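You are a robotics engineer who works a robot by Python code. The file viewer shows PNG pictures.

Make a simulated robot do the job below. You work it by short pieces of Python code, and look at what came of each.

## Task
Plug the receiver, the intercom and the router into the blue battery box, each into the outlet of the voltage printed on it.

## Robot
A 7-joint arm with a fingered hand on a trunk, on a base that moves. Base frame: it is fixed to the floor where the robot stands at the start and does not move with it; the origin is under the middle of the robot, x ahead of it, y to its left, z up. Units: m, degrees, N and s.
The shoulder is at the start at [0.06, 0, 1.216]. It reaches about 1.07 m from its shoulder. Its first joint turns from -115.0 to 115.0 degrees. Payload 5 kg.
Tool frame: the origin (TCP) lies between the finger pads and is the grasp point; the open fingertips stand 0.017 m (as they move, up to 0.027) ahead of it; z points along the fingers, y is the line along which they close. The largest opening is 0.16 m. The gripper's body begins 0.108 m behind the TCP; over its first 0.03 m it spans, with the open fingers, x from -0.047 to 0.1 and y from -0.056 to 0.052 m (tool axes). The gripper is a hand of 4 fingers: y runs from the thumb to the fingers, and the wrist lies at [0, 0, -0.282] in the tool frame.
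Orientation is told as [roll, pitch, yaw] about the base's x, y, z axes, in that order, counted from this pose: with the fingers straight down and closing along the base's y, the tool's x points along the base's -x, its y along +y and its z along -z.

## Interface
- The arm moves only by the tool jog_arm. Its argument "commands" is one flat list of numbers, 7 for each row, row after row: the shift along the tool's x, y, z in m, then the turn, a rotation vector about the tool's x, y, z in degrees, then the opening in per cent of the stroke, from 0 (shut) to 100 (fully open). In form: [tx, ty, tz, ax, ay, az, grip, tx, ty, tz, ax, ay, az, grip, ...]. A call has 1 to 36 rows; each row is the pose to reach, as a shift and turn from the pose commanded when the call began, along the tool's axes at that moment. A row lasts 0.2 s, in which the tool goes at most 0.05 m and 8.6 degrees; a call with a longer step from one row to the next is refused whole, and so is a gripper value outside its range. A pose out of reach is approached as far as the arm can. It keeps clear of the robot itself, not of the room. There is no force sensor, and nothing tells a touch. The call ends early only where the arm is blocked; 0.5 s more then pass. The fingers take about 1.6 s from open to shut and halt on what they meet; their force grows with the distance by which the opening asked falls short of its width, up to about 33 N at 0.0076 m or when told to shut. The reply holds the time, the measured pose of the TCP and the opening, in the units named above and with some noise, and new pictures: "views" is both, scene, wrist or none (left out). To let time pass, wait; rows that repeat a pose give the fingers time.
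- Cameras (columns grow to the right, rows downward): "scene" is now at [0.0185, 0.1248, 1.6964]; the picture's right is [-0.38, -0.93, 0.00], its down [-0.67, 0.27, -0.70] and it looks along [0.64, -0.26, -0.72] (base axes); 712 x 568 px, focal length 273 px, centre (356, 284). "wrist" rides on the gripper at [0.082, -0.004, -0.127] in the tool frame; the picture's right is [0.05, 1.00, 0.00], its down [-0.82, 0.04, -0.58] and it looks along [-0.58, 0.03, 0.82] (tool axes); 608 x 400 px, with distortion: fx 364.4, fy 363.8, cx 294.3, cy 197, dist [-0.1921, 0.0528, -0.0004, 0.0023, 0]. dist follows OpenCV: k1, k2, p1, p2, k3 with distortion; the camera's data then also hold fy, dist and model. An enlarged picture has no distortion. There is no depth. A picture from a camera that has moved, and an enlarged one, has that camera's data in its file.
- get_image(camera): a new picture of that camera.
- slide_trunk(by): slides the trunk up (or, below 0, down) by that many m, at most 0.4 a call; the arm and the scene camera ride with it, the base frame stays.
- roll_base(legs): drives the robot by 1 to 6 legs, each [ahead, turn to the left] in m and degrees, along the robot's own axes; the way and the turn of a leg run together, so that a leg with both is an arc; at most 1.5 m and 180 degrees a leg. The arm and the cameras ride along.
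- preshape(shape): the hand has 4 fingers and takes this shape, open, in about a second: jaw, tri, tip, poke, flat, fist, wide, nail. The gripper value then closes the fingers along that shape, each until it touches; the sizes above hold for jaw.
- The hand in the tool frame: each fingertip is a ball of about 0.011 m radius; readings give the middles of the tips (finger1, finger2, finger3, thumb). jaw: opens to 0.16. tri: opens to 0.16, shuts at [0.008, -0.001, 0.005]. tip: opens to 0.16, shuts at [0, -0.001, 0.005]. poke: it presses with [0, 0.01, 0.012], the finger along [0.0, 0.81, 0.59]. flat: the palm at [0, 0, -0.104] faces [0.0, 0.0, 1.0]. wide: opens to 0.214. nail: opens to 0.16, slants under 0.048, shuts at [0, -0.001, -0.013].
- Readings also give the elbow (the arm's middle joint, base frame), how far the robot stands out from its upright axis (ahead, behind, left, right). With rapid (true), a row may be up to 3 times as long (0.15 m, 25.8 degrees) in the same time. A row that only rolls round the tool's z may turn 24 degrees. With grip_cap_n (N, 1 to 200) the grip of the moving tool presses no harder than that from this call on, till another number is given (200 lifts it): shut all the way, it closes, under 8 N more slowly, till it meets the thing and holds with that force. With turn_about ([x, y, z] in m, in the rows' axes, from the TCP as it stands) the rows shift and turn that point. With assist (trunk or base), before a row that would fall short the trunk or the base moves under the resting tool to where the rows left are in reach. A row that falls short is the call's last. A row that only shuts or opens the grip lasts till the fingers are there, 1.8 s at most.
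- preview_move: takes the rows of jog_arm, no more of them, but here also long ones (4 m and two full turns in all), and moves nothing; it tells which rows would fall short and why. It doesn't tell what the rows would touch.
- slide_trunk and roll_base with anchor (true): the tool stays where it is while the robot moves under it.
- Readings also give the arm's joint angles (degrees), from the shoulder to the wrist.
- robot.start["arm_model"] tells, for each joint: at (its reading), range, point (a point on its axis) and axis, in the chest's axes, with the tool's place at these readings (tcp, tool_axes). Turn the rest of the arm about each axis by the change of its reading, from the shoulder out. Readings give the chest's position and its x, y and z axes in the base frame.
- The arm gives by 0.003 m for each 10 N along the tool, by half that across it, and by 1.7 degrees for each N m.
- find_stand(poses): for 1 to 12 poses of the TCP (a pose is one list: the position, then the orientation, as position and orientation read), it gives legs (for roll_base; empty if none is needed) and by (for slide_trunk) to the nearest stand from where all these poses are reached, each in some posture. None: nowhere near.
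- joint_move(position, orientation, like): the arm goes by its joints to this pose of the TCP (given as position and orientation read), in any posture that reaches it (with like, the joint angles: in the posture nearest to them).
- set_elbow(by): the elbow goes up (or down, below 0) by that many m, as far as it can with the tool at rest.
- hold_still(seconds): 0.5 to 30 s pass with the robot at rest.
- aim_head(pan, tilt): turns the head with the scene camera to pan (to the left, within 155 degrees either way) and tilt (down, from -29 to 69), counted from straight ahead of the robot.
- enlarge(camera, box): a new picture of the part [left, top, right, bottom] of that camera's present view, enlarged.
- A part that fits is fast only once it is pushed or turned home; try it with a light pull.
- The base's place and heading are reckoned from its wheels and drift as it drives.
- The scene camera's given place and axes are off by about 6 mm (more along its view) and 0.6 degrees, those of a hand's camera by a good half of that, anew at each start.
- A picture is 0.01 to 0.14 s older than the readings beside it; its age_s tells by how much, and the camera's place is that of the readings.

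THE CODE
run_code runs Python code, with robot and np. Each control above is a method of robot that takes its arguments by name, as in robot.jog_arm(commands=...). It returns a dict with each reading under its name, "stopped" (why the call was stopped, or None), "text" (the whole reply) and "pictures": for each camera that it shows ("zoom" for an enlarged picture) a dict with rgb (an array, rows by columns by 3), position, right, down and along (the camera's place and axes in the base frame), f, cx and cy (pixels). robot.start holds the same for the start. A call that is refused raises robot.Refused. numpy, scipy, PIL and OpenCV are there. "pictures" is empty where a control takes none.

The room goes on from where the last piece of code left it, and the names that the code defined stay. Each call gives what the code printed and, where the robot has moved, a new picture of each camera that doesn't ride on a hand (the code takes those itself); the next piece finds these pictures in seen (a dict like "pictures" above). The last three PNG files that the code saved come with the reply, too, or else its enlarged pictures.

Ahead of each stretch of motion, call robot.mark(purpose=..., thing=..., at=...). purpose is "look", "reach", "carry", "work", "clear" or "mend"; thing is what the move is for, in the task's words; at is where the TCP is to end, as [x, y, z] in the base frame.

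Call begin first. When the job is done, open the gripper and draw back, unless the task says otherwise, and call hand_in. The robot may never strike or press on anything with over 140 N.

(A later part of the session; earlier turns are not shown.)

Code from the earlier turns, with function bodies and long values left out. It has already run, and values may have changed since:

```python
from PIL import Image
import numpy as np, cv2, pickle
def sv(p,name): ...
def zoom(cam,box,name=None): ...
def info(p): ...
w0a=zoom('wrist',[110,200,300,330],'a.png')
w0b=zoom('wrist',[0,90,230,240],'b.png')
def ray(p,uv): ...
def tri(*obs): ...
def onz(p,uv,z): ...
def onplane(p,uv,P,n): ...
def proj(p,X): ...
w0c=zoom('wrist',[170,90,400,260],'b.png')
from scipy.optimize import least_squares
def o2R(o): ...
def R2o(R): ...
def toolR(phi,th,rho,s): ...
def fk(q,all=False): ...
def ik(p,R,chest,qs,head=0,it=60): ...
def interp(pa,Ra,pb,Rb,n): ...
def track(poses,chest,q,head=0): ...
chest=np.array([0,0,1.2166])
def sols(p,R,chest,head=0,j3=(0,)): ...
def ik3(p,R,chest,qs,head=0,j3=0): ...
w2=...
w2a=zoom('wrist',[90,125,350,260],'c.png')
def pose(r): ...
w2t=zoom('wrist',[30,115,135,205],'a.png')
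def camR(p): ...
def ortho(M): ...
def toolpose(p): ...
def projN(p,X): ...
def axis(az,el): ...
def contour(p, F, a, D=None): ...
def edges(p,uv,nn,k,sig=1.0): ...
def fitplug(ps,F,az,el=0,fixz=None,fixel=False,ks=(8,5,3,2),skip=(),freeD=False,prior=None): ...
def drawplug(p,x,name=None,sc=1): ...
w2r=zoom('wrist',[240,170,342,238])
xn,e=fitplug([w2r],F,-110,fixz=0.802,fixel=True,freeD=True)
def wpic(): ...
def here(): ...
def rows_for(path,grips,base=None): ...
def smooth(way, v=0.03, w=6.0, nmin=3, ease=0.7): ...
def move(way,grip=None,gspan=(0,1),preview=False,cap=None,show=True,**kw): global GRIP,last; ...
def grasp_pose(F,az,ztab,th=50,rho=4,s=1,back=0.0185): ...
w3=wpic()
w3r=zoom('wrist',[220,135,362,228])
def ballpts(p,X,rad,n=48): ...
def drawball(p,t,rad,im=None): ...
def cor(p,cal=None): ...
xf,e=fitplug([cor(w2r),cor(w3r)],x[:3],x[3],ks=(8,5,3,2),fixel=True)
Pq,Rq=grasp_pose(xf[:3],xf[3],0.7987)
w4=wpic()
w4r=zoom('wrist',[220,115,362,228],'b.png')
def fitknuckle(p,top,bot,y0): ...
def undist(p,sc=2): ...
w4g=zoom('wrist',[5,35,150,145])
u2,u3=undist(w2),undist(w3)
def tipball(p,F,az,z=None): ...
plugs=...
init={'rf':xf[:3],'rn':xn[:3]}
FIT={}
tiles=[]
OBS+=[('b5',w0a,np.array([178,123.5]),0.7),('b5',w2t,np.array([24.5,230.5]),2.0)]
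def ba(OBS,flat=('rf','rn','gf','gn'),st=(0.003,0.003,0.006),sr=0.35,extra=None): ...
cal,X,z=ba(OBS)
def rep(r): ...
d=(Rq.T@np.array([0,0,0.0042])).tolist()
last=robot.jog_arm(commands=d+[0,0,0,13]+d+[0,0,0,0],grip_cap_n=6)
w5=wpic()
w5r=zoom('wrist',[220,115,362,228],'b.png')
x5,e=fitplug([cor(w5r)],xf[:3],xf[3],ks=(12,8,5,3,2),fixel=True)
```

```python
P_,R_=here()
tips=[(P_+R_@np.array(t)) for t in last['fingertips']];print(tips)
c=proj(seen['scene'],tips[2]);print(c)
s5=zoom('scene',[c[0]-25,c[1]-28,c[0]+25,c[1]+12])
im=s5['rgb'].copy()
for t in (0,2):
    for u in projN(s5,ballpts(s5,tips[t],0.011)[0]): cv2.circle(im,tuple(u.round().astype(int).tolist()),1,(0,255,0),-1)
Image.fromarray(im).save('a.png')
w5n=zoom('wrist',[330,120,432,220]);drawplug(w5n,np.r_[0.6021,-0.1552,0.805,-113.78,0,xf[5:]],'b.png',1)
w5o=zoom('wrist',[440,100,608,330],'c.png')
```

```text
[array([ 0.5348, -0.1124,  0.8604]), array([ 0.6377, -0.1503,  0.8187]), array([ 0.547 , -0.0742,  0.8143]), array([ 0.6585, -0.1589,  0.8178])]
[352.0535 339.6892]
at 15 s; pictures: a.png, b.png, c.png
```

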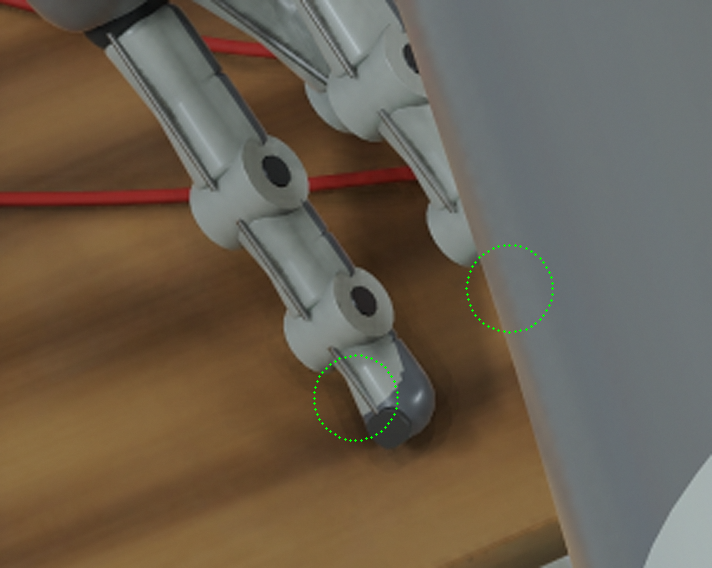

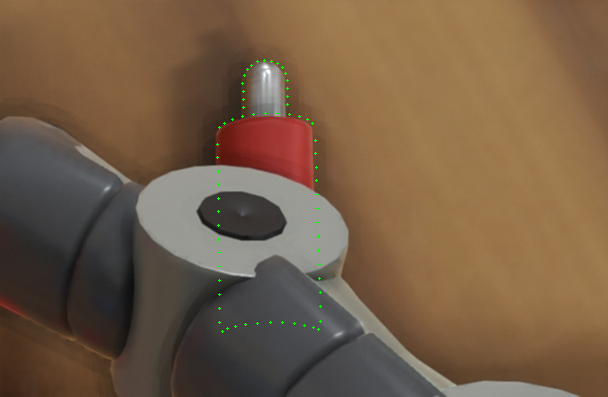

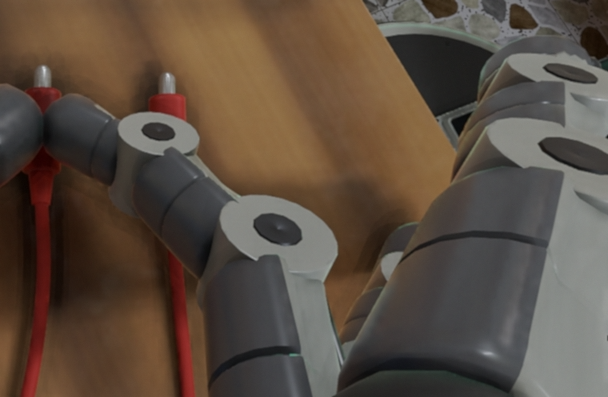

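```python
robot.mark(purpose='mend',thing='red cable plug for the receiver',at=[0.648,-0.150,0.816])
Pq,Rq=grasp_pose(xf[:3],xf[3],0.7988,th=54,rho=7.3);print(Pq)
Pc,Rc=here()
move([(Pq+[0,0,0.006],Rq),(Pq,Rq)],grip=13,gspan=(0,0.2),v=0.002,w=2.0,nmin=6)
P_,R_=here();print('tips',[(P_+R_@np.array(t)).round(4) for t in last['fingertips']])
w6=wpic();sv(w6,'a.png')
w6r=zoom('wrist',[220,115,362,228],'b.png')
x6,e=fitplug([cor(w6r)],xf[:3],xf[3],ks=(12,8,5,3,2),fixel=True);print(x6,e)
```

```text
[ 0.6484 -0.1503  0.8165]
7 rows; stopped None | at [ 0.6491 -0.1502  0.819 ] [10.71 54.06 74.78] err mm [0.8 0.1 2.5] | w 0.021 [[0.0296, 0.122, -0.0119], [-0.0005, 0.0206, 0.006], [-0.0298, 0.1237, -0.0144], [0.0003, -0.0214, 0.0032]] [9.4, 86.8, 31.1, 51.0, 147.4, -119.9, 92.8] t 16.5
tips [array([ 0.5384, -0.1092,  0.8632]), array([ 0.6282, -0.1459,  0.8174]), array([ 0.5469, -0.0731,  0.8167]), array([ 0.6673, -0.1613,  0.8151])]
[   0.6401   -0.1685    0.8045 -112.4012    0.        0.006     0.0263
    0.0027    0.0095] 0.1967315642641795
at 16 s; pictures: scene, a.png, b.png
```

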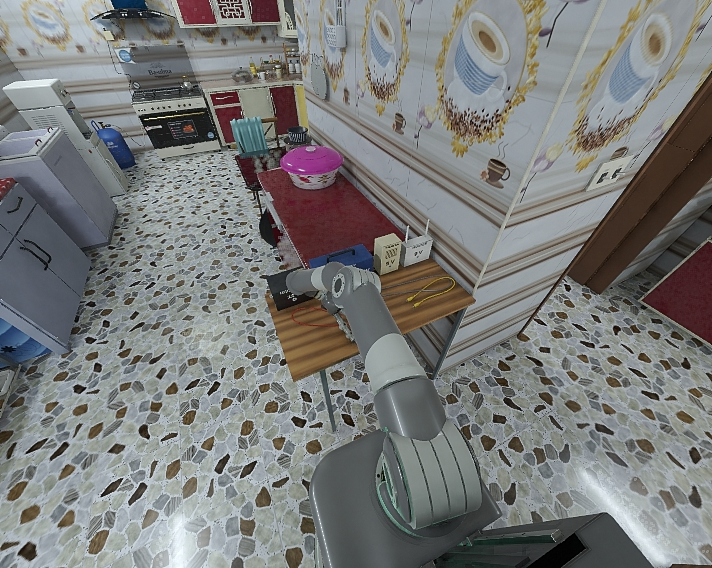

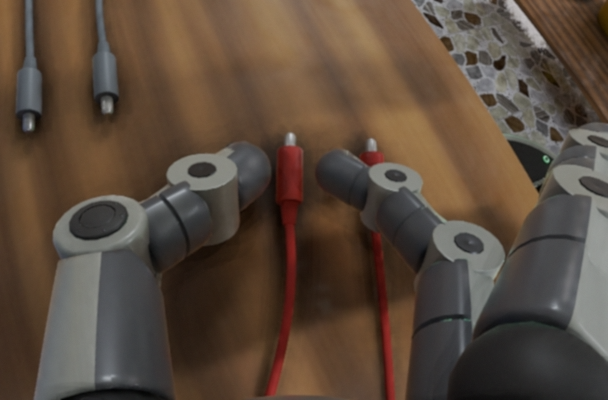

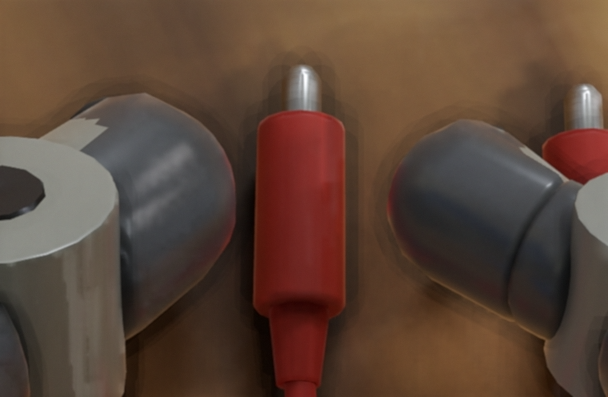

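```python
d=(Rq.T@np.array([0,0,0.0026])).tolist()
last=robot.jog_arm(commands=d+[0,0,0,13]+d+[0,0,0,0],grip_cap_n=6);GRIP=0.;rep(last)
P_,R_=here();print('tips',[(P_+R_@np.array(t)).round(4) for t in last['fingertips']])
w7=wpic();sv(w7,'a.png')
w7r=zoom('wrist',[220,115,362,228],'b.png')
```

```text
stopped None | at [ 0.649  -0.1501  0.8186] [11.55 53.75 75.5 ] | w 0.0016 [[0.0292, 0.112, -0.003], [0.0003, 0.0099, 0.0066], [-0.0295, 0.1122, -0.0054], [-0.0003, -0.0126, 0.0041]] t 18.4
tips [array([ 0.5441, -0.1196,  0.8571]), array([ 0.6374, -0.151 ,  0.8162]), array([ 0.5536, -0.0842,  0.8112]), array([ 0.6589, -0.1579,  0.8145])]
at 18 s; pictures: scene, a.png, b.png
```

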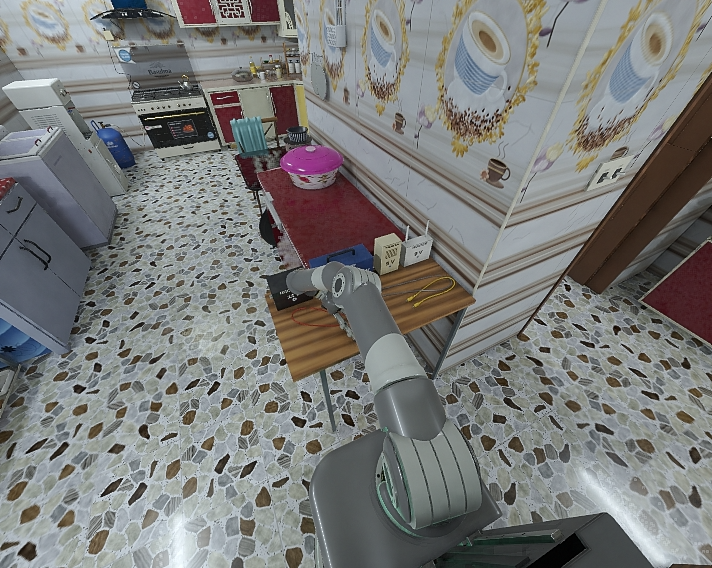

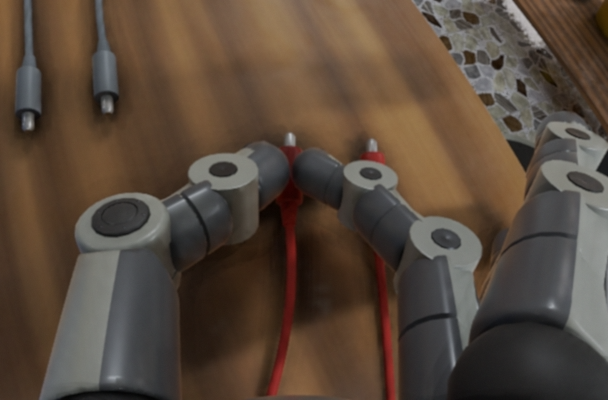

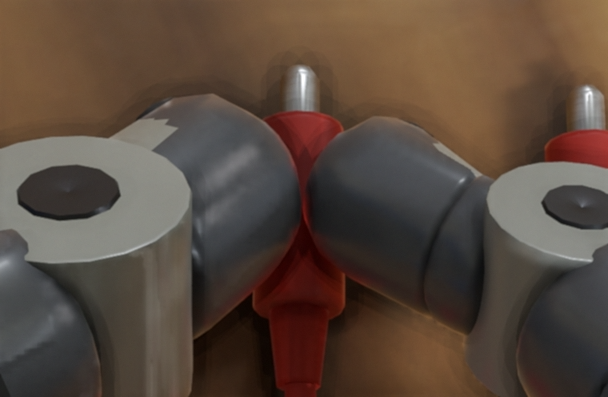

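```python
robot.mark(purpose='carry',thing='red cable plug for the receiver',at=[0.79,0.085,0.845])
Pc,Rc=here()
move([(Pc+[0,0,0.03],Rc)],v=0.007)
w8=wpic();sv(w8,'a.png')
w8r=zoom('wrist',[220,115,362,228],'b.png')
```

```text
5 rows; stopped None | at [ 0.6482 -0.1486  0.8486] [11.66 53.58 75.57] err mm [-0.8  1.4 -0. ] | w 0.0003 [[0.0305, 0.1081, -0.0007], [0.0003, 0.0073, 0.0052], [-0.0305, 0.0937, 0.004], [0.0005, -0.011, 0.005]] [10.2, 82.8, 30.9, 54.5, 149.6, -120.7, 92.9] t 19.9
at 20 s; pictures: scene, a.png, b.png
```

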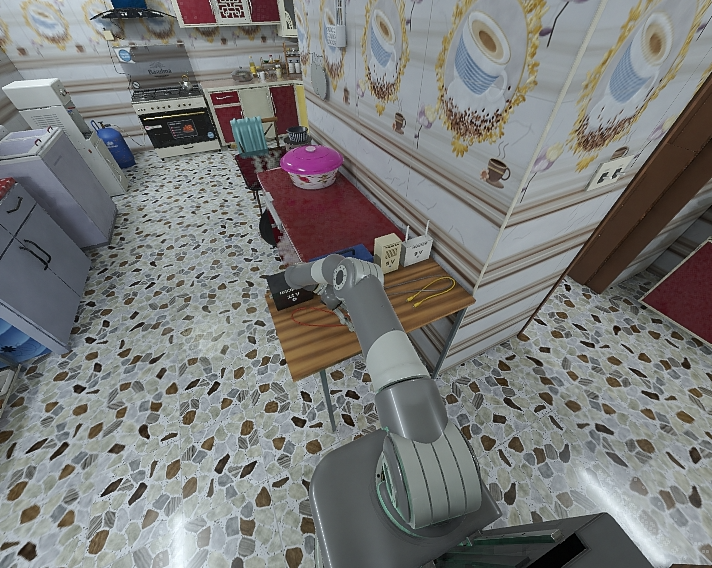

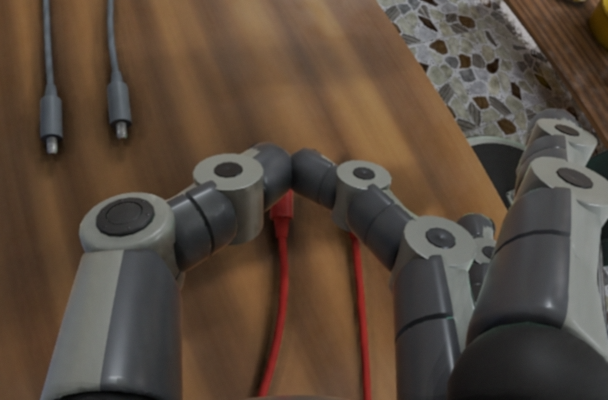

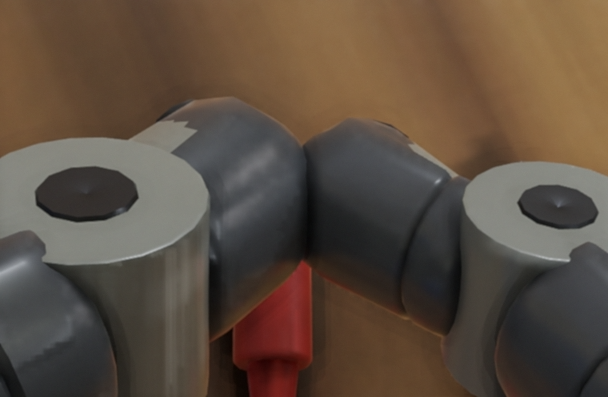

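```python
robot.mark(purpose='mend',thing='red cable plug for the receiver',at=[0.648,-0.150,0.816])
last=robot.preshape(shape='nail');rep(last)
last=robot.jog_arm(commands=[0,0,0,0,0,0,14],grip_cap_n=200);GRIP=14.;rep(last)
w9=wpic();sv(w9,'a.png')
w9r=zoom('wrist',[190,120,400,258],'b.png')
```

```text
stopped None | at [ 0.6483 -0.1484  0.8484] [11.68 53.6  75.56] | w 0.1593 [[0.0296, 0.1237, -0.0152], [0.0003, 0.0876, 0.0073], [-0.0299, 0.1252, -0.0149], [0.0001, -0.0864, 0.0073]] t 20.8
stopped None | at [ 0.6482 -0.1485  0.8483] [11.67 53.6  75.56] | w 0.0198 [[0.0302, 0.123, -0.0146], [-0.0002, 0.0176, -0.0135], [-0.0297, 0.123, -0.0134], [-0.0007, -0.0223, -0.0152]] t 23.9
at 24 s; pictures: scene, a.png, b.png
```

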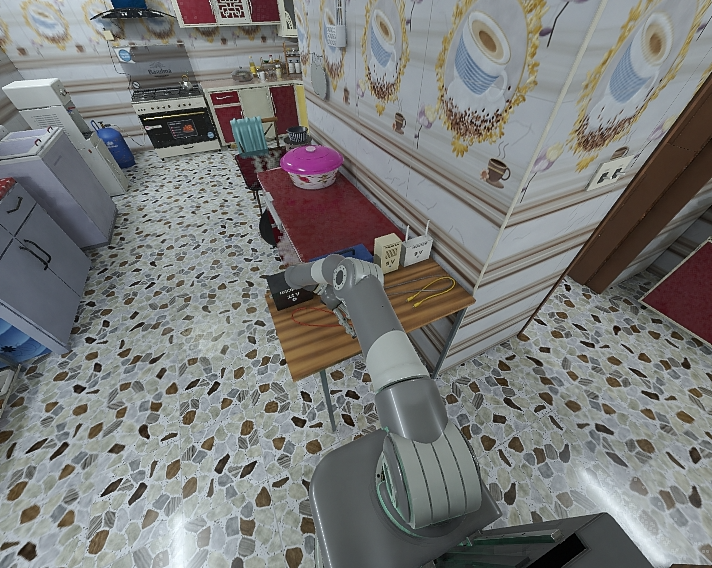

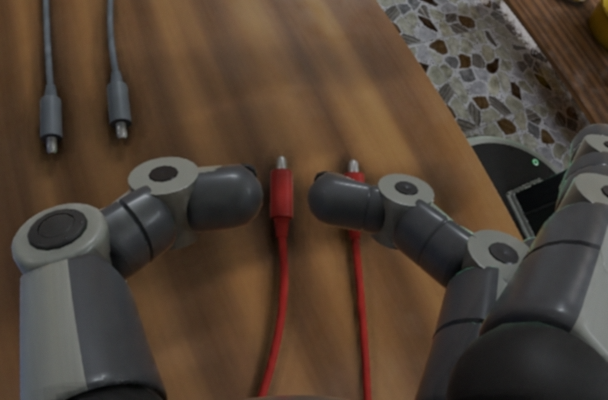

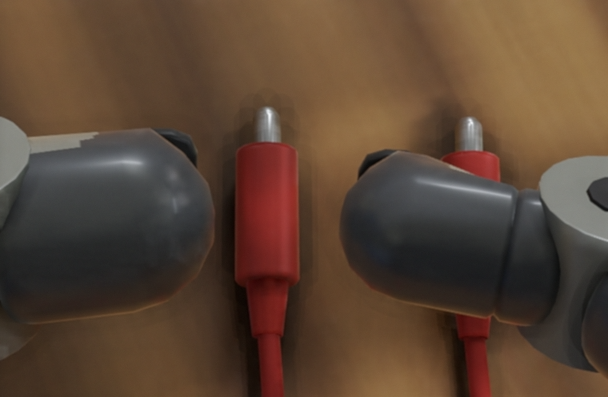

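```python
CAL=dict(t=np.array([0.0005,0.0012,0.0]),r=np.radians([-0.03,-0.16,-0.1]))
w9p=zoom('wrist',[240,140,385,240])
xa,e=fitplug([cor(w9p)],xf[:3],xf[3],ks=(20,12,8,5,3,2),fixel=True);print(xa,e)
xa,e=fitplug([cor(w9p)],xa[:3],xa[3],ks=(3,2));print(xa,e)
drawplug(cor(w9p),xa,'a.png',2)
kt2=zoom('wrist',[100,135,280,265],'b.png')
kf2=zoom('wrist',[295,140,475,270],'c.png')
```

```text
[   0.6401   -0.1672    0.8047 -111.0873    0.        0.006     0.0263
    0.0027    0.0095] 0.22777301123152313
[   0.6404   -0.1669    0.8055 -111.2376   -1.117     0.006     0.0263
    0.0027    0.0095] 0.11889580143371017
at 24 s; pictures: a.png, b.png, c.png
```

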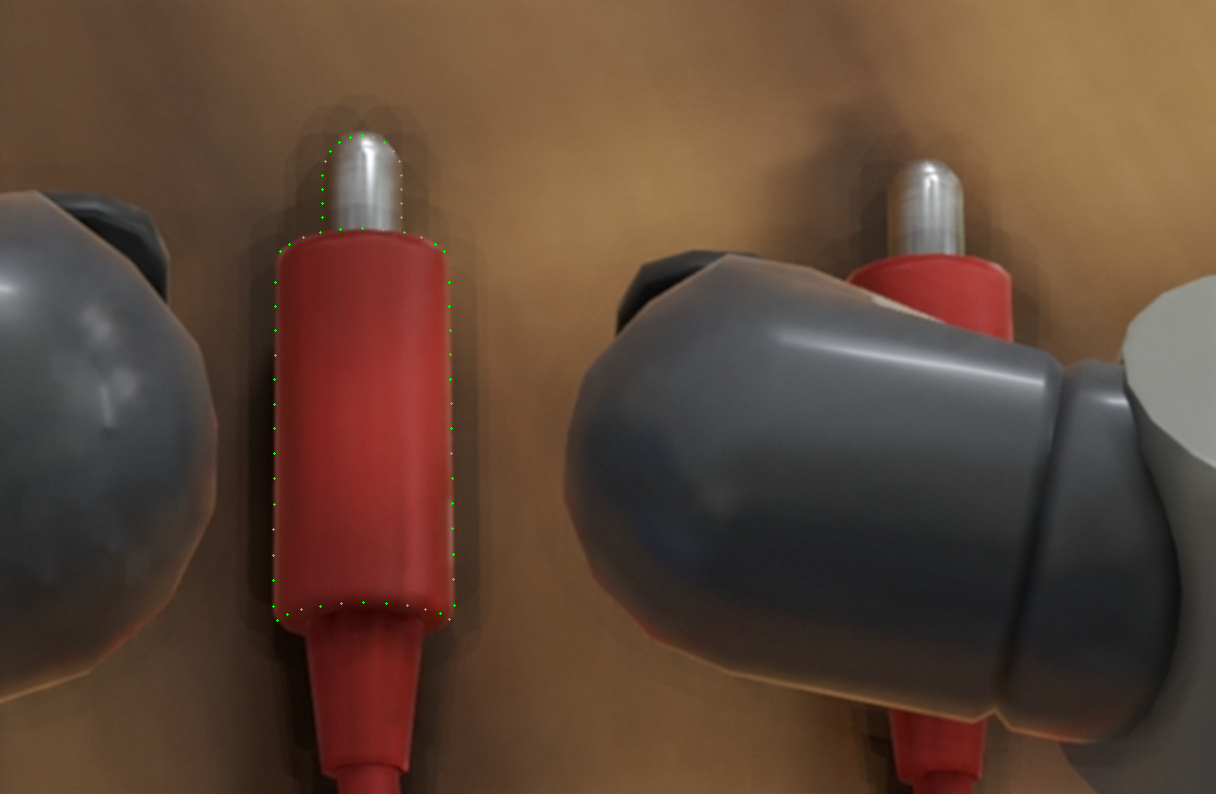

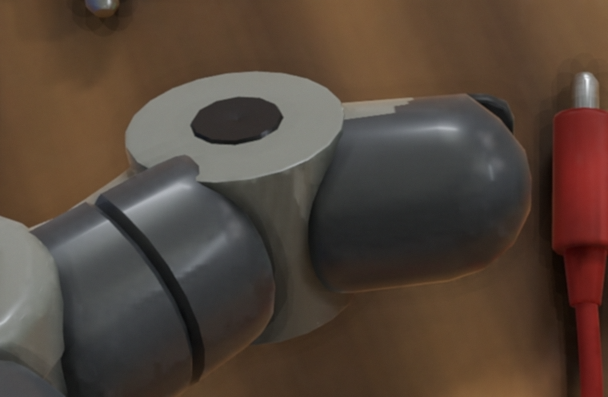

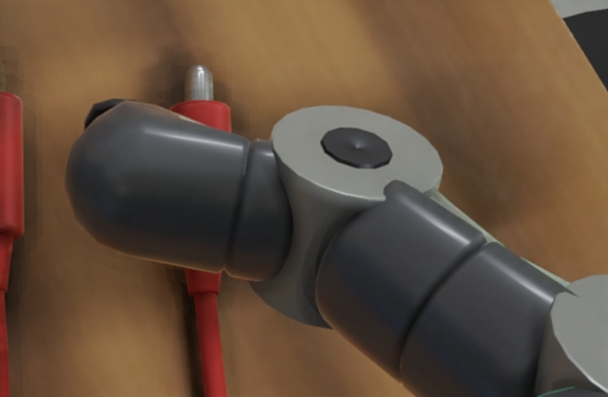

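```python
def grasp_pose(F,az,ztab,th=38,rho=1.6,s=1,back=0.0205,hth=0.012):
    R=toolR(az,th,rho,s);a=axis(az,0);G=np.array(F)-back*a
    P=G-R@np.array([0,0,0.005])
    P[2]=ztab+hth-(R@np.array([0,-0.019,0.004]))[2]
    l=np.cross([0,0,1.],a);P+=l*(((G-P)@R[:,1])/(l@R[:,1]))
    return P,R
xf=np.r_[0.6402,-0.1671,0.805,-111.2,0,xa[5:]]
Pq,Rq=grasp_pose(xf[:3],xf[3],0.799);print(Pq)
robot.preshape(shape='tip');GRIP=100.
move([(Pq+[0,0,0.012],Rq)],grip=11,gspan=(0,0.1),nmin=12)
w10=wpic();sv(w10,'a.png')
w10r=zoom('wrist',[220,115,400,235],'b.png')
xa,e=fitplug([cor(w10r)],xf[:3],xf[3],ks=(12,8,5,3,2),fixel=True);print(xa,e)
```

```text
[ 0.649  -0.1452  0.8147]
12 rows; stopped None | at [ 0.6486 -0.1479  0.8258] [ 2.16 38.11 70.25] err mm [-0.3 -2.7 -0.9] | w 0.0154 [[0.0295, 0.1231, -0.0124], [0.0, 0.0076, 0.0023], [-0.0296, 0.1199, -0.0117], [0.0005, -0.0179, 0.0016]] [21.7, 76.2, 39.2, 71.9, 135.6, -99.6, 90.3] t 27.8
[   0.6399   -0.1668    0.8068 -115.7847    0.        0.006     0.0263
    0.0027    0.0095] 0.1210633925403314
at 28 s; pictures: scene, a.png, b.png
```

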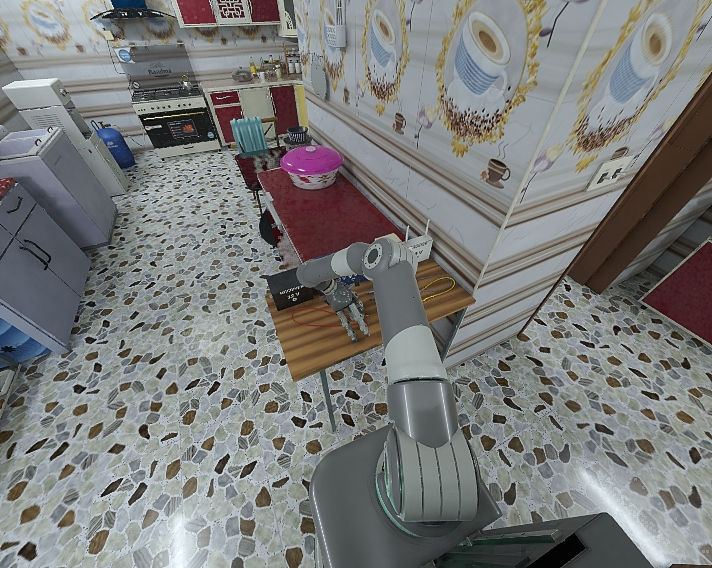

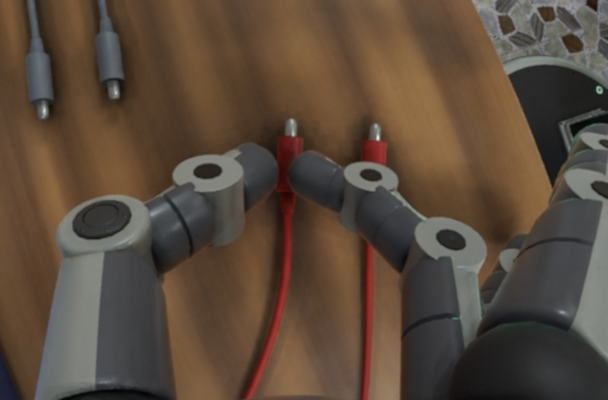

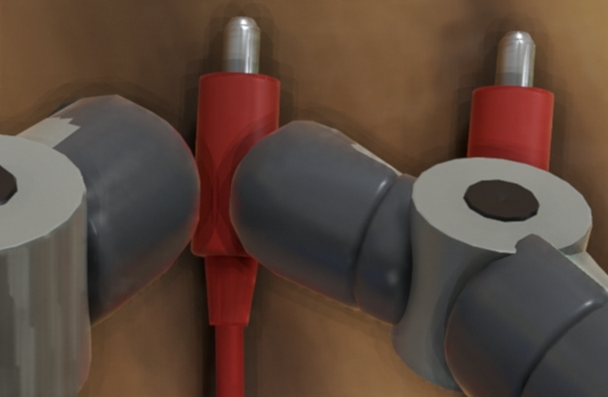

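```python
import time
time.sleep(1.0)
w10=wpic();sv(w10,'a.png')
w10r=zoom('wrist',[220,115,400,235],'b.png')
print(robot.preview_move(commands=[0,0,0,0,0,0,11])['text'])
print(here()[0])
```

```text
every row is in reach
fingertips at the last pose, as now bent (base frame): [[0.528, -0.117, 0.859], [0.635, -0.145, 0.823], [0.547, -0.076, 0.819], [0.664, -0.154, 0.823]]
[ 0.6486 -0.1479  0.8258]
at 28 s; pictures: scene, a.png, b.png
```

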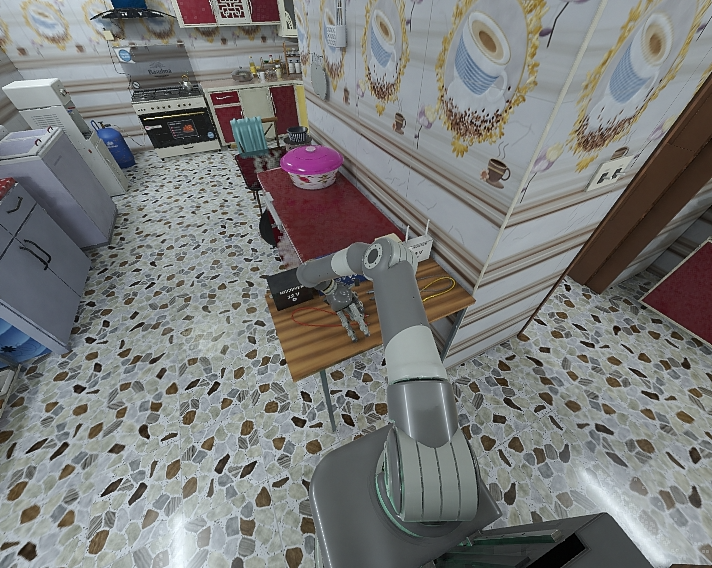

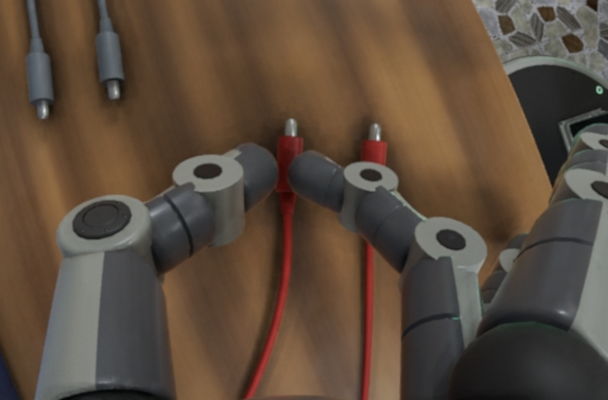

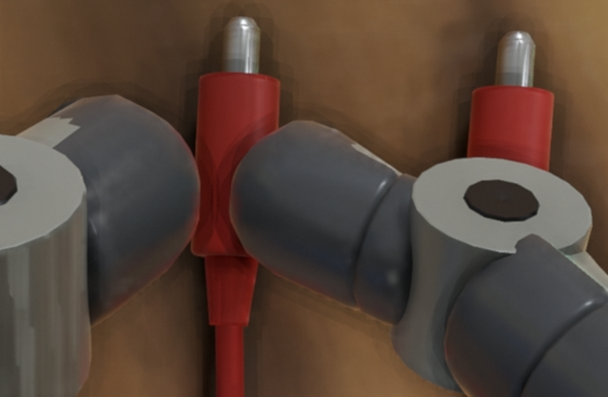

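```python
Pc,Rc=here()
path=[(Pc,Rc)]*2+smooth([(Pc,Rc),(Pq+[0,0,0.005],Rq),(Pq+[0,0,-0.0005],Rq)],v=0.0025)
last=robot.jog_arm(commands=rows_for(path,[13.5]*len(path)));GRIP=13.5;rep(last)
P_,R_=here();print('err',(P_-Pq)*1e3,'tips',[(P_+R_@np.array(t)).round(4) for t in last['fingertips']])
w11=wpic();sv(w11,'a.png')
w11r=zoom('wrist',[220,105,400,225],'b.png')
xa,e=fitplug([cor(w11r)],xf[:3],xf[3],ks=(12,8,5,3,2),fixel=True);print(xa,e)
```

```text
stopped None | at [ 0.6496 -0.1449  0.8206] [ 1.01 37.92 69.47] | w 0.0214 [[0.03, 0.1252, -0.0149], [0.0006, 0.0214, 0.0067], [-0.0295, 0.125, -0.0144], [0.0, -0.0221, 0.0031]] t 30.1
err [0.6418 0.2925 5.9274] tips [array([ 0.528 , -0.1134,  0.8525]), array([ 0.6279, -0.1415,  0.816 ]), array([ 0.5446, -0.0698,  0.8156]), array([ 0.6695, -0.1547,  0.8179])]
[   0.6413   -0.1675    0.8045 -111.3382    0.        0.006     0.0263
    0.0027    0.0095] 0.24748663176987093
at 30 s; pictures: scene, a.png, b.png
```

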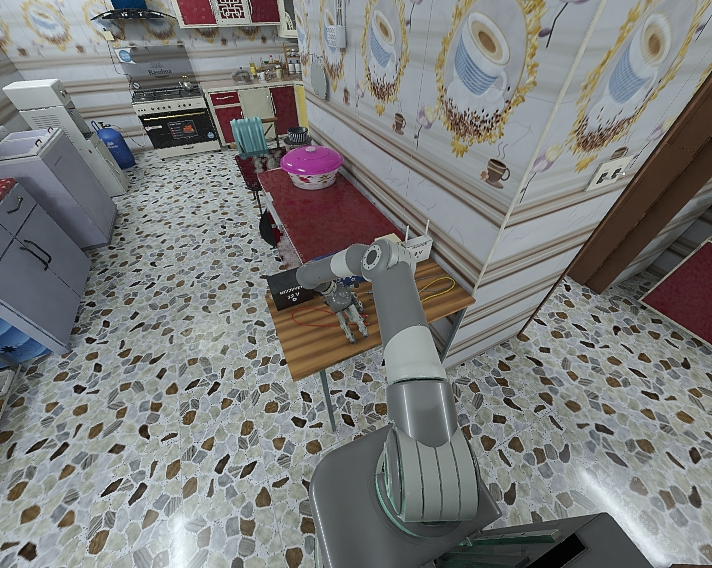

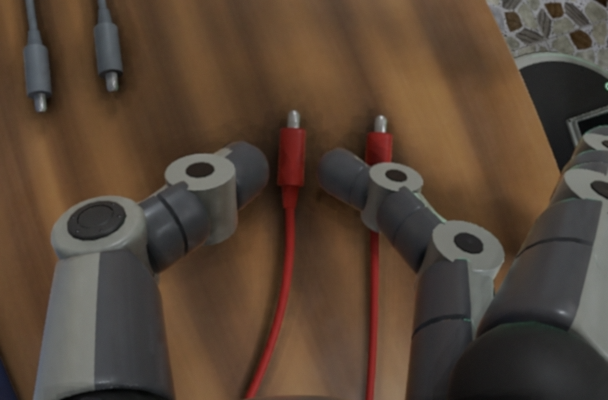

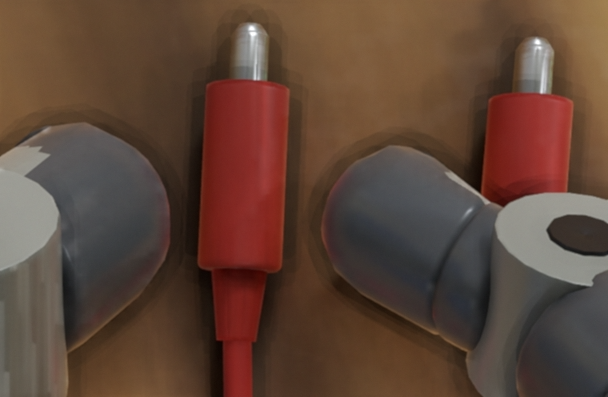

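```python
U={n:undist(p,3) for n,p in dict(w3=w3,w8=w8,w9=w9,w10=w10,w11=w11,w6=w6,w4=w4).items()}
for n,p in U.items():
    for k,F,az in (('gf',[0.7556,-0.230,0.805],83.7),('gn',[0.7158,-0.2258,0.805],83.7)):
        x,e=fitplug([p],np.array(F),az,fixz=0.805,fixel=True,ks=(14,10,6,4,3,3));FIT[k,n]=x;print(n,k,x[:4],round(e,2))
    x,e=fitplug([p],np.array([0.6021,-0.1552,0.805]),-113.7,fixz=0.805,fixel=True,ks=(10,6,4,3,3),skip=('rear','side'));FIT['rn',n]=x;print(n,'rn',x[:4],round(e,2))
```

```text
w3 gf [ 0.7555 -0.23    0.805  83.553 ] 0.18
w3 gn [ 0.7157 -0.2259  0.805  83.689 ] 0.22
w3 rn [   0.6022   -0.1553    0.805  -114.4679] 0.0
w8 gf [ 0.7552 -0.2292  0.805  84.0612] 0.18
w8 gn [ 0.7154 -0.2249  0.805  83.3774] 0.21
w8 rn [   0.605    -0.1573    0.805  -149.782 ] 0.0
w9 gf [ 0.7553 -0.2293  0.805  83.6756] 0.24
w9 gn [ 0.7152 -0.2249  0.805  83.9042] 0.2
w9 rn [   0.6009   -0.1539    0.805  -111.2796] 0.0
w10 gf [ 0.7564 -0.2295  0.805  83.6058] 0.16
w10 gn [ 0.7168 -0.2252  0.805  83.7325] 0.2
w10 rn [   0.6035   -0.155     0.805  -113.473 ] 0.0
w11 gf [ 0.7563 -0.2292  0.805  83.4511] 0.15
w11 gn [ 0.7165 -0.2248  0.805  83.8186] 0.14
w11 rn [   0.6028   -0.1541    0.805  -114.6799] 0.0
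w6 gf [ 0.756  -0.2293  0.805  83.9558] 0.17
w6 gn [ 0.7163 -0.225   0.805  83.7624] 0.14
w6 rn [   0.6034   -0.1546    0.805  -114.18  ] 0.0
w4 gf [ 0.7563 -0.2305  0.805  83.7354] 0.3
w4 gn [ 0.7164 -0.2261  0.805  83.7828] 0.2
w4 rn [   0.6025   -0.1551    0.805  -113.242 ] 0.0
at 30 s; pictures: none, as the robot has not moved
```

```python
def fitkn(p,top,y0,z0,h):
    p2=cor(p);P_,R_=toolpose(p)
    def res(x):
        x=x*1e-3;a=np.linspace(0,2*np.pi,1440);T=projN(p2,P_+(np.c_[np.full(1440,h),x[0]+x[2]*np.cos(a),x[1]+x[2]*np.sin(a)])@R_.T)
        return [np.linalg.norm(T-u,axis=1).min() for u in np.array(top)]
    so=least_squares(res,[y0,z0,13],diff_step=1e-2);print(h,so.x.round(1),np.round(so.fun,1))
fitkn(kt2,[(126,135),(245,71),(343,118),(240,181),(170,88),(310,85),(310,162)],-45,-15,0.0125)
fitkn(kf2,[(271,140),(335,105),(442,172),(350,200),(400,122),(295,178)],45,-20,0.0105)
u9=undist(w9,2)
def to_u(p,u,uv): o,d=ray(p,uv);return projN(u,o+d)[0]
for h in (0.0125,0.015): fitkn(u9,[to_u(w9,u9,q) for q in [(13,243),(60,203),(110,222),(60,262),(28,216),(95,247)]],-70,-40,h)
fitkn(u9,[to_u(w9,u9,q) for q in [(466,243),(495,230),(531,258),(500,272),(478,262)]],65,-45,0.0115)
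PO=[('redF',(0.648,-0.146,0.80),toolR(-111,18,2,-1)),('mid',(0.70,-0.03,0.85),toolR(-55,18,5,-1)),('rec',(0.79,0.085,0.836),toolR(-4,18,5,-1)),('12V',(0.8,-0.125,0.836),toolR(-4,18,5,-1))]
for w,j3s in (((130,-90,-90),(40,60)),((-30,60,0),(0,20))):
  for j3 in j3s:
    q=np.r_[0,60,0,80,w]
    for nm,p,R in PO:
        q,e=ik3(p,R,chest,q,j3=j3);print('  ',nm,q.round(0),round(e,3))
    print()
```

```text
0.0125 [-46.4 -21.   12.5] [1.1 2.4 0.9 0.7 2.9 3.4 2.2]
0.0105 [ 40.4 -20.5  10.4] [1.8 1.8 1.  1.2 1.1 1.6]
0.0125 [-69.  -52.5  14.9] [1.5 2.1 2.7 0.1 4.2 3.1]
0.015 [-66.6 -55.5  14.3] [1.6 0.9 1.5 0.8 5.1 2.9]
0.0115 [ 61.7 -52.6  10.2] [0.2 0.6 1.3 1.4 1.3]
   redF [  32.   70.   40.   84.  129.  -71. -101.] 0.0
   mid [  26.   60.   40.   96.  114.  -51. -142.] 0.0
   rec [ 18.  69.  40.  78. 127. -41. 150.] 0.0
   12V [ 35.  71.  40.  72. 140. -41. 121.] 0.0

   redF [ 43.  82.  60.  84. 117. -91. -91.] 0.0
   mid [  38.   74.   60.   96.  104.  -72. -135.] 0.0
   rec [ 28.  80.  60.  78. 110. -57. 161.] 0.0
   12V [ 44.  81.  60.  72. 119. -54. 134.] 0.0

   redF [  6.  61.   0.  84. -40.  48.  25.] 0.0
   mid [ -3.  51.   0.  96. -41.  26.  -7.] 0.0
   rec [ -6.  61.   0.  78.  -3.  26. -89.] 0.0
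   12V [  12.   63.    0.   72.    7.   33. -119.] 0.0

   redF [ 19.  63.  20.  84. -66.  57.  36.] 0.0
   mid [ 12.  54.  20.  96. -71.  36.   8.] 0.0
   rec [  7.  63.  20.  78. -42.  30. -64.] 0.0
   12V [ 24.  65.  20.  72. -28.  33. -96.] 0.0
at 30 s; pictures: none, as the robot has not moved
```

```python
robot.mark(purpose='work',thing='the other red plug, slid aside',at=[0.65,-0.145,0.836])
Pc,Rc=here()
up=lambda h:(Rc.T@np.array([0,0,h])).tolist()+[0,0,0]
c=up(0.007)+[13.5]
for g in (22,31,40,49,49,49): c+=up(0.007)+[g]
c+=up(0.015)+[49]+up(0.024)+[49]
last=robot.jog_arm(commands=c);GRIP=49.;rep(last)
w12=wpic();sv(w12,'a.png')
for th in (35,):
  for j3 in (40,55):
    q=np.r_[0,60,0,80,135,-100,90]
    for nm,p,R in [('redF',(0.648,-0.146,0.80),toolR(-111,th,5,1)),('mid',(0.70,-0.03,0.85),toolR(-55,th,5,1)),('rec',(0.79,0.085,0.836),toolR(8,th,5,1)),('12V',(0.8,-0.125,0.836),toolR(8,th,5,1))]:
        q,e=ik3(p,R,chest,q,j3=j3);print('  ',nm,q.round(0),round(e,3))
```

```text
stopped None | at [ 0.6502 -0.1448  0.8376] [ 2.02 37.58 70.18] | w 0.0787 [[0.03, 0.1252, -0.0149], [0.0004, 0.049, 0.0069], [-0.0295, 0.125, -0.0144], [0.0003, -0.0532, 0.0038]] t 33.4
   redF [ 22.  79.  40.  68. 137. -98.  85.] 0.0
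   mid [ 18.  66.  40.  94. 107. -76.  57.] 0.0
   rec [ 21.  67.  40.  93.  72. -35.   5.] 0.0
   12V [ 40.  69.  40.  89.  77. -21. -25.] 0.0
   redF [  29.   86.   55.   68.  128. -111.   93.] 0.0
   mid [ 27.  75.  55.  94. 102. -91.  61.] 0.0
   rec [ 30.  77.  55.  93.  72. -49.  -2.] 0.0
   12V [ 49.  78.  55.  89.  78. -35. -31.] 0.0
at 33 s; pictures: scene, a.png
```

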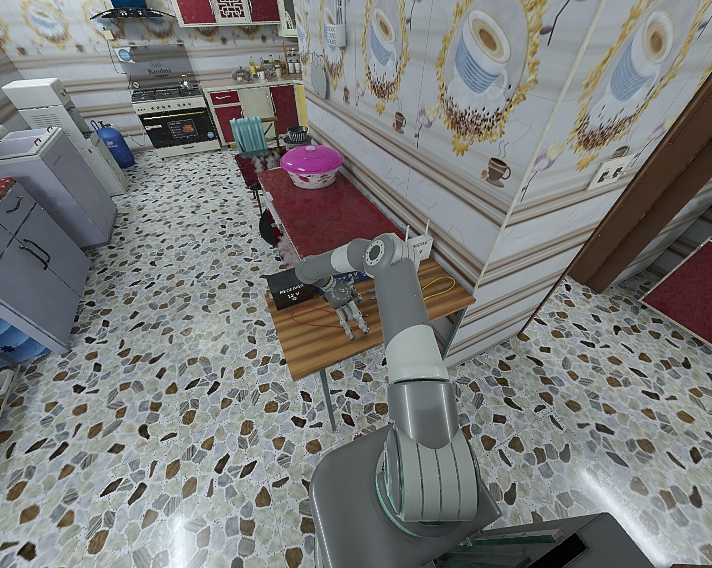

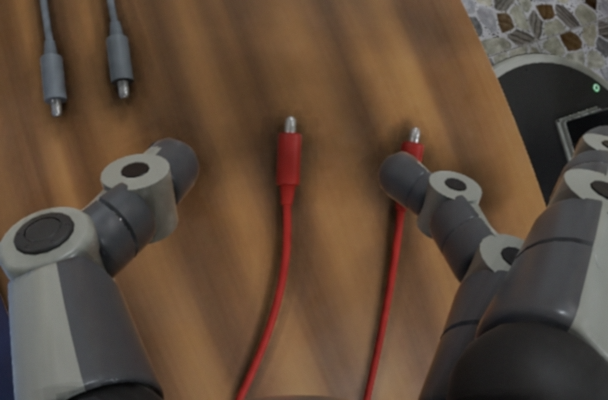

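```python
w12r=zoom('wrist',[230,105,350,205])
xf,e=fitplug([cor(w12r)],xf[:3],xf[3],ks=(16,12,8,5,3,2),fixel=True,fixz=0.805);print(xf,e)
def nail_pose(F,az,ztab=0.799,th=35,rho=5.3,s=1,back=0.0225,hth=0.0165):
    R=toolR(az,th,rho,s);a=axis(az,0);G=np.array(F)-back*a
    P=G-R@np.array([0,0,-0.0145])
    P[2]=ztab+hth-(R@np.array([0,-0.018,-0.0152]))[2]
    l=np.cross([0,0,1.],a);P+=l*(((G-P-R@np.array([0,-0.001,0]))@R[:,1])/(l@R[:,1]))
    return P,R
Pq,Rq=nail_pose(xf[:3],xf[3]);print(Pq)
robot.mark(purpose='reach',thing='red cable plug for the receiver',at=Pq.round(3).tolist())
robot.preshape(shape='nail');GRIP=100.
Pc,Rc=here()
Ph=np.r_[Pq[:2],0.841]
path=interp(Pc,Rc,Ph,Rq,11)+interp(Ph,Rq,Pq+[0,0,0.012],Rq,4)
gs=list(np.linspace(100,14,12)[1:])+[14]*4
last=robot.jog_arm(commands=rows_for(path,gs));GRIP=14.;rep(last)
P_,R_=here();print('err',(P_-Pq)*1e3,'tips',[(P_+R_@np.array(t)).round(4) for t in last['fingertips']])
w13=wpic();sv(w13,'a.png')
w13r=zoom('wrist',[200,120,400,250],'b.png')
```

```text
[   0.6407   -0.1683    0.805  -114.5762    0.        0.006     0.0263
    0.0027    0.0095] 0.1350364053868797
[ 0.6457 -0.155   0.8048]
stopped None | at [ 0.6458 -0.1543  0.817 ] [ 6.54 34.9  69.18] | w 0.0224 [[0.0302, 0.1208, -0.0109], [0.0004, 0.0223, -0.012], [-0.0295, 0.1239, -0.0142], [0.0011, -0.0242, -0.0139]] t 37.8
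err [ 0.0955  0.6564 12.1988] tips [array([ 0.531 , -0.1221,  0.8544]), array([ 0.6292, -0.1395,  0.8291]), array([ 0.5466, -0.0734,  0.8232]), array([ 0.6717, -0.1583,  0.8267])]
at 38 s; pictures: scene, a.png, b.png
```

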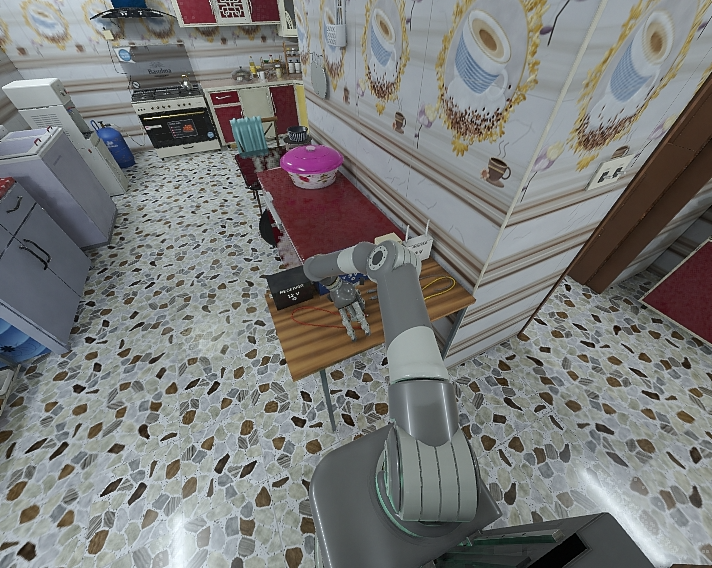

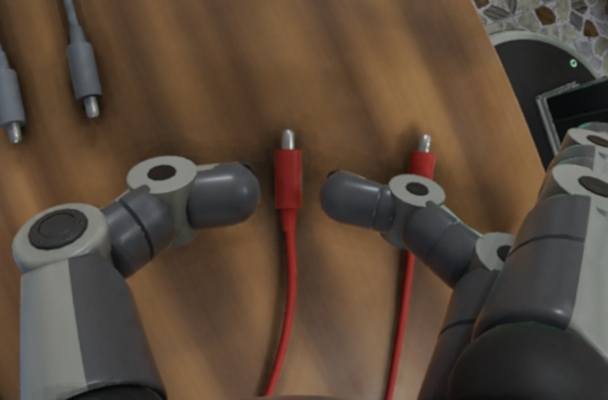

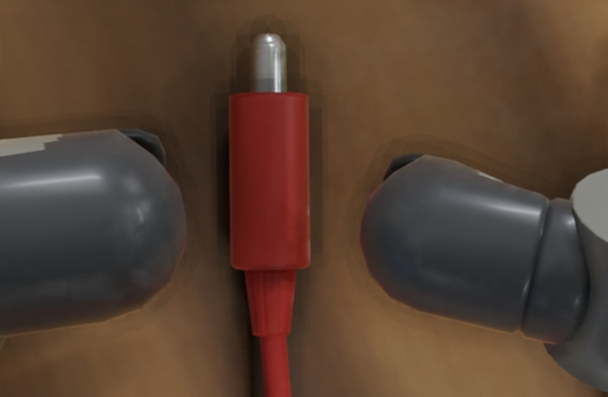

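```python
move([(Pq+[0,0,0.0005],Rq)],v=0.003)
P_,R_=here();print('tips',[(P_+R_@np.array(t)).round(4) for t in last['fingertips']])
w14=wpic();sv(w14,'a.png')
w14r=zoom('wrist',[200,110,400,240],'b.png')
xa,e=fitplug([cor(w14r)],xf[:3],xf[3],ks=(12,8,5,3,2),fixel=True);print(xa,e)
```

```text
5 rows; stopped None | at [ 0.6452 -0.1559  0.8068] [ 6.53 34.78 69.22] err mm [-0.5 -1.   1.5] | w 0.0227 [[0.0299, 0.125, -0.0158], [0.0004, 0.0223, -0.012], [-0.0296, 0.1246, -0.015], [0.0011, -0.0242, -0.0139]] [23.1, 78.8, 39.6, 67.0, 139.5, -99.8, 86.2] t 39.3
tips [array([ 0.5282, -0.1195,  0.8484]), array([ 0.6286, -0.1412,  0.8189]), array([ 0.5456, -0.0744,  0.8137]), array([ 0.6711, -0.16  ,  0.8165])]
[   0.6409   -0.1666    0.8029 -111.3165    0.        0.006     0.0263
    0.0027    0.0095] 0.4921371274025541
at 39 s; pictures: scene, a.png, b.png
```

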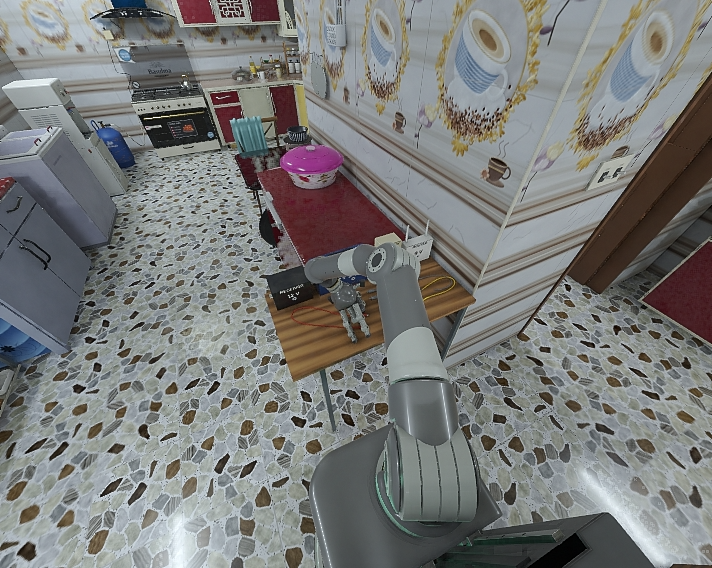

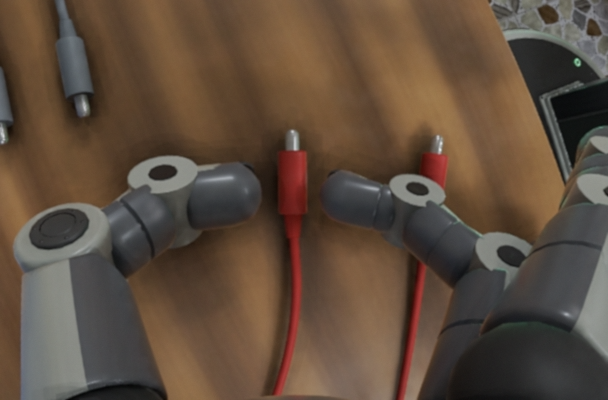

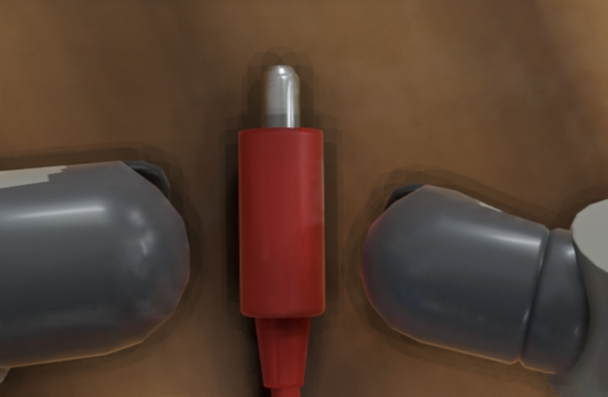

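```python
last=robot.jog_arm(commands=[0,0,0,0,0,0,0],grip_cap_n=5);GRIP=0.;rep(last)
P_,R_=here();print('tips',[(P_+R_@np.array(t)).round(4) for t in last['fingertips']])
w15=wpic();sv(w15,'a.png')
w15r=zoom('wrist',[215,110,375,240],'b.png')
```

```text
stopped None | at [ 0.645  -0.1558  0.807 ] [ 6.92 34.68 69.41] | w 0.0032 [[0.0297, 0.1128, -0.0056], [0.0002, 0.0117, -0.0107], [-0.0301, 0.1183, -0.0092], [-0.0006, -0.0174, -0.0125]] t 41.0
tips [array([ 0.536 , -0.1293,  0.8397]), array([ 0.6376, -0.1459,  0.8171]), array([ 0.5495, -0.0792,  0.8091]), array([ 0.6648, -0.1564,  0.8152])]
at 41 s; pictures: scene, a.png, b.png
```

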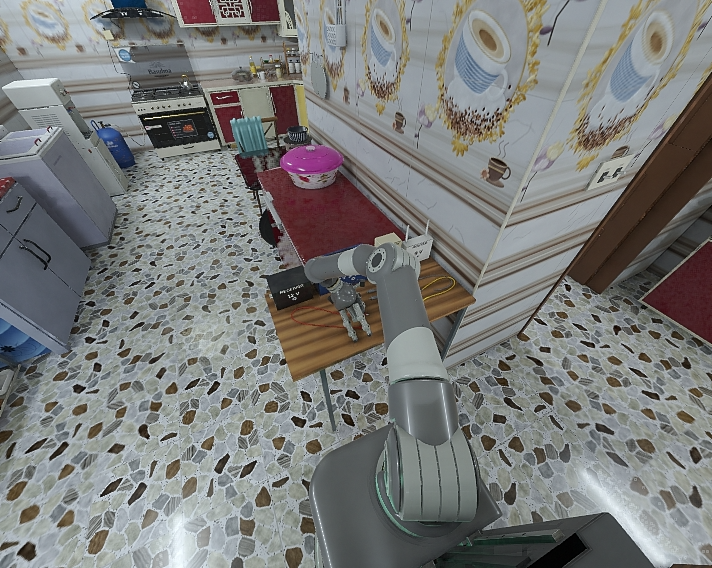

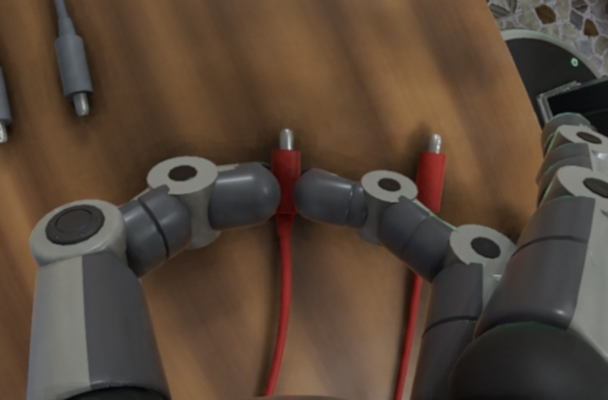

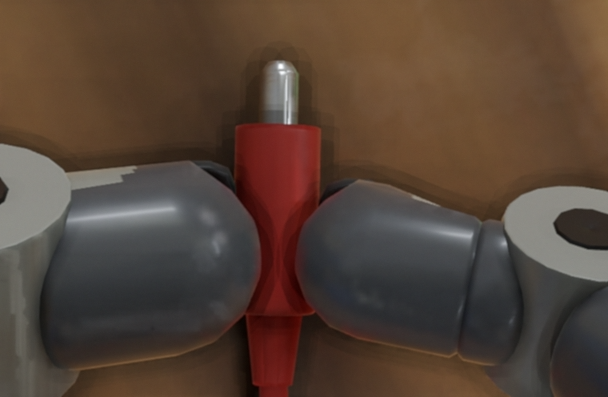

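```python
robot.mark(purpose='carry',thing='red cable plug for the receiver',at=[0.79,0.085,0.835])
Pc,Rc=here()
move([(Pc+[0,0,0.03],Rc)],v=0.008)
w16=wpic();sv(w16,'a.png')
w16r=zoom('wrist',[215,110,375,240],'b.png')
```

```text
5 rows; stopped None | at [ 0.6446 -0.157   0.8355] [ 6.4  34.9  69.21] err mm [-0.4 -1.3 -1.5] | w 0.0032 [[0.0304, 0.099, 0.0018], [0.0002, 0.0117, -0.0107], [-0.0297, 0.0997, 0.002], [-0.0006, -0.0174, -0.0125]] [24.3, 76.2, 41.2, 69.2, 140.7, -101.9, 87.2] t 42.5
at 42 s; pictures: scene, a.png, b.png
```

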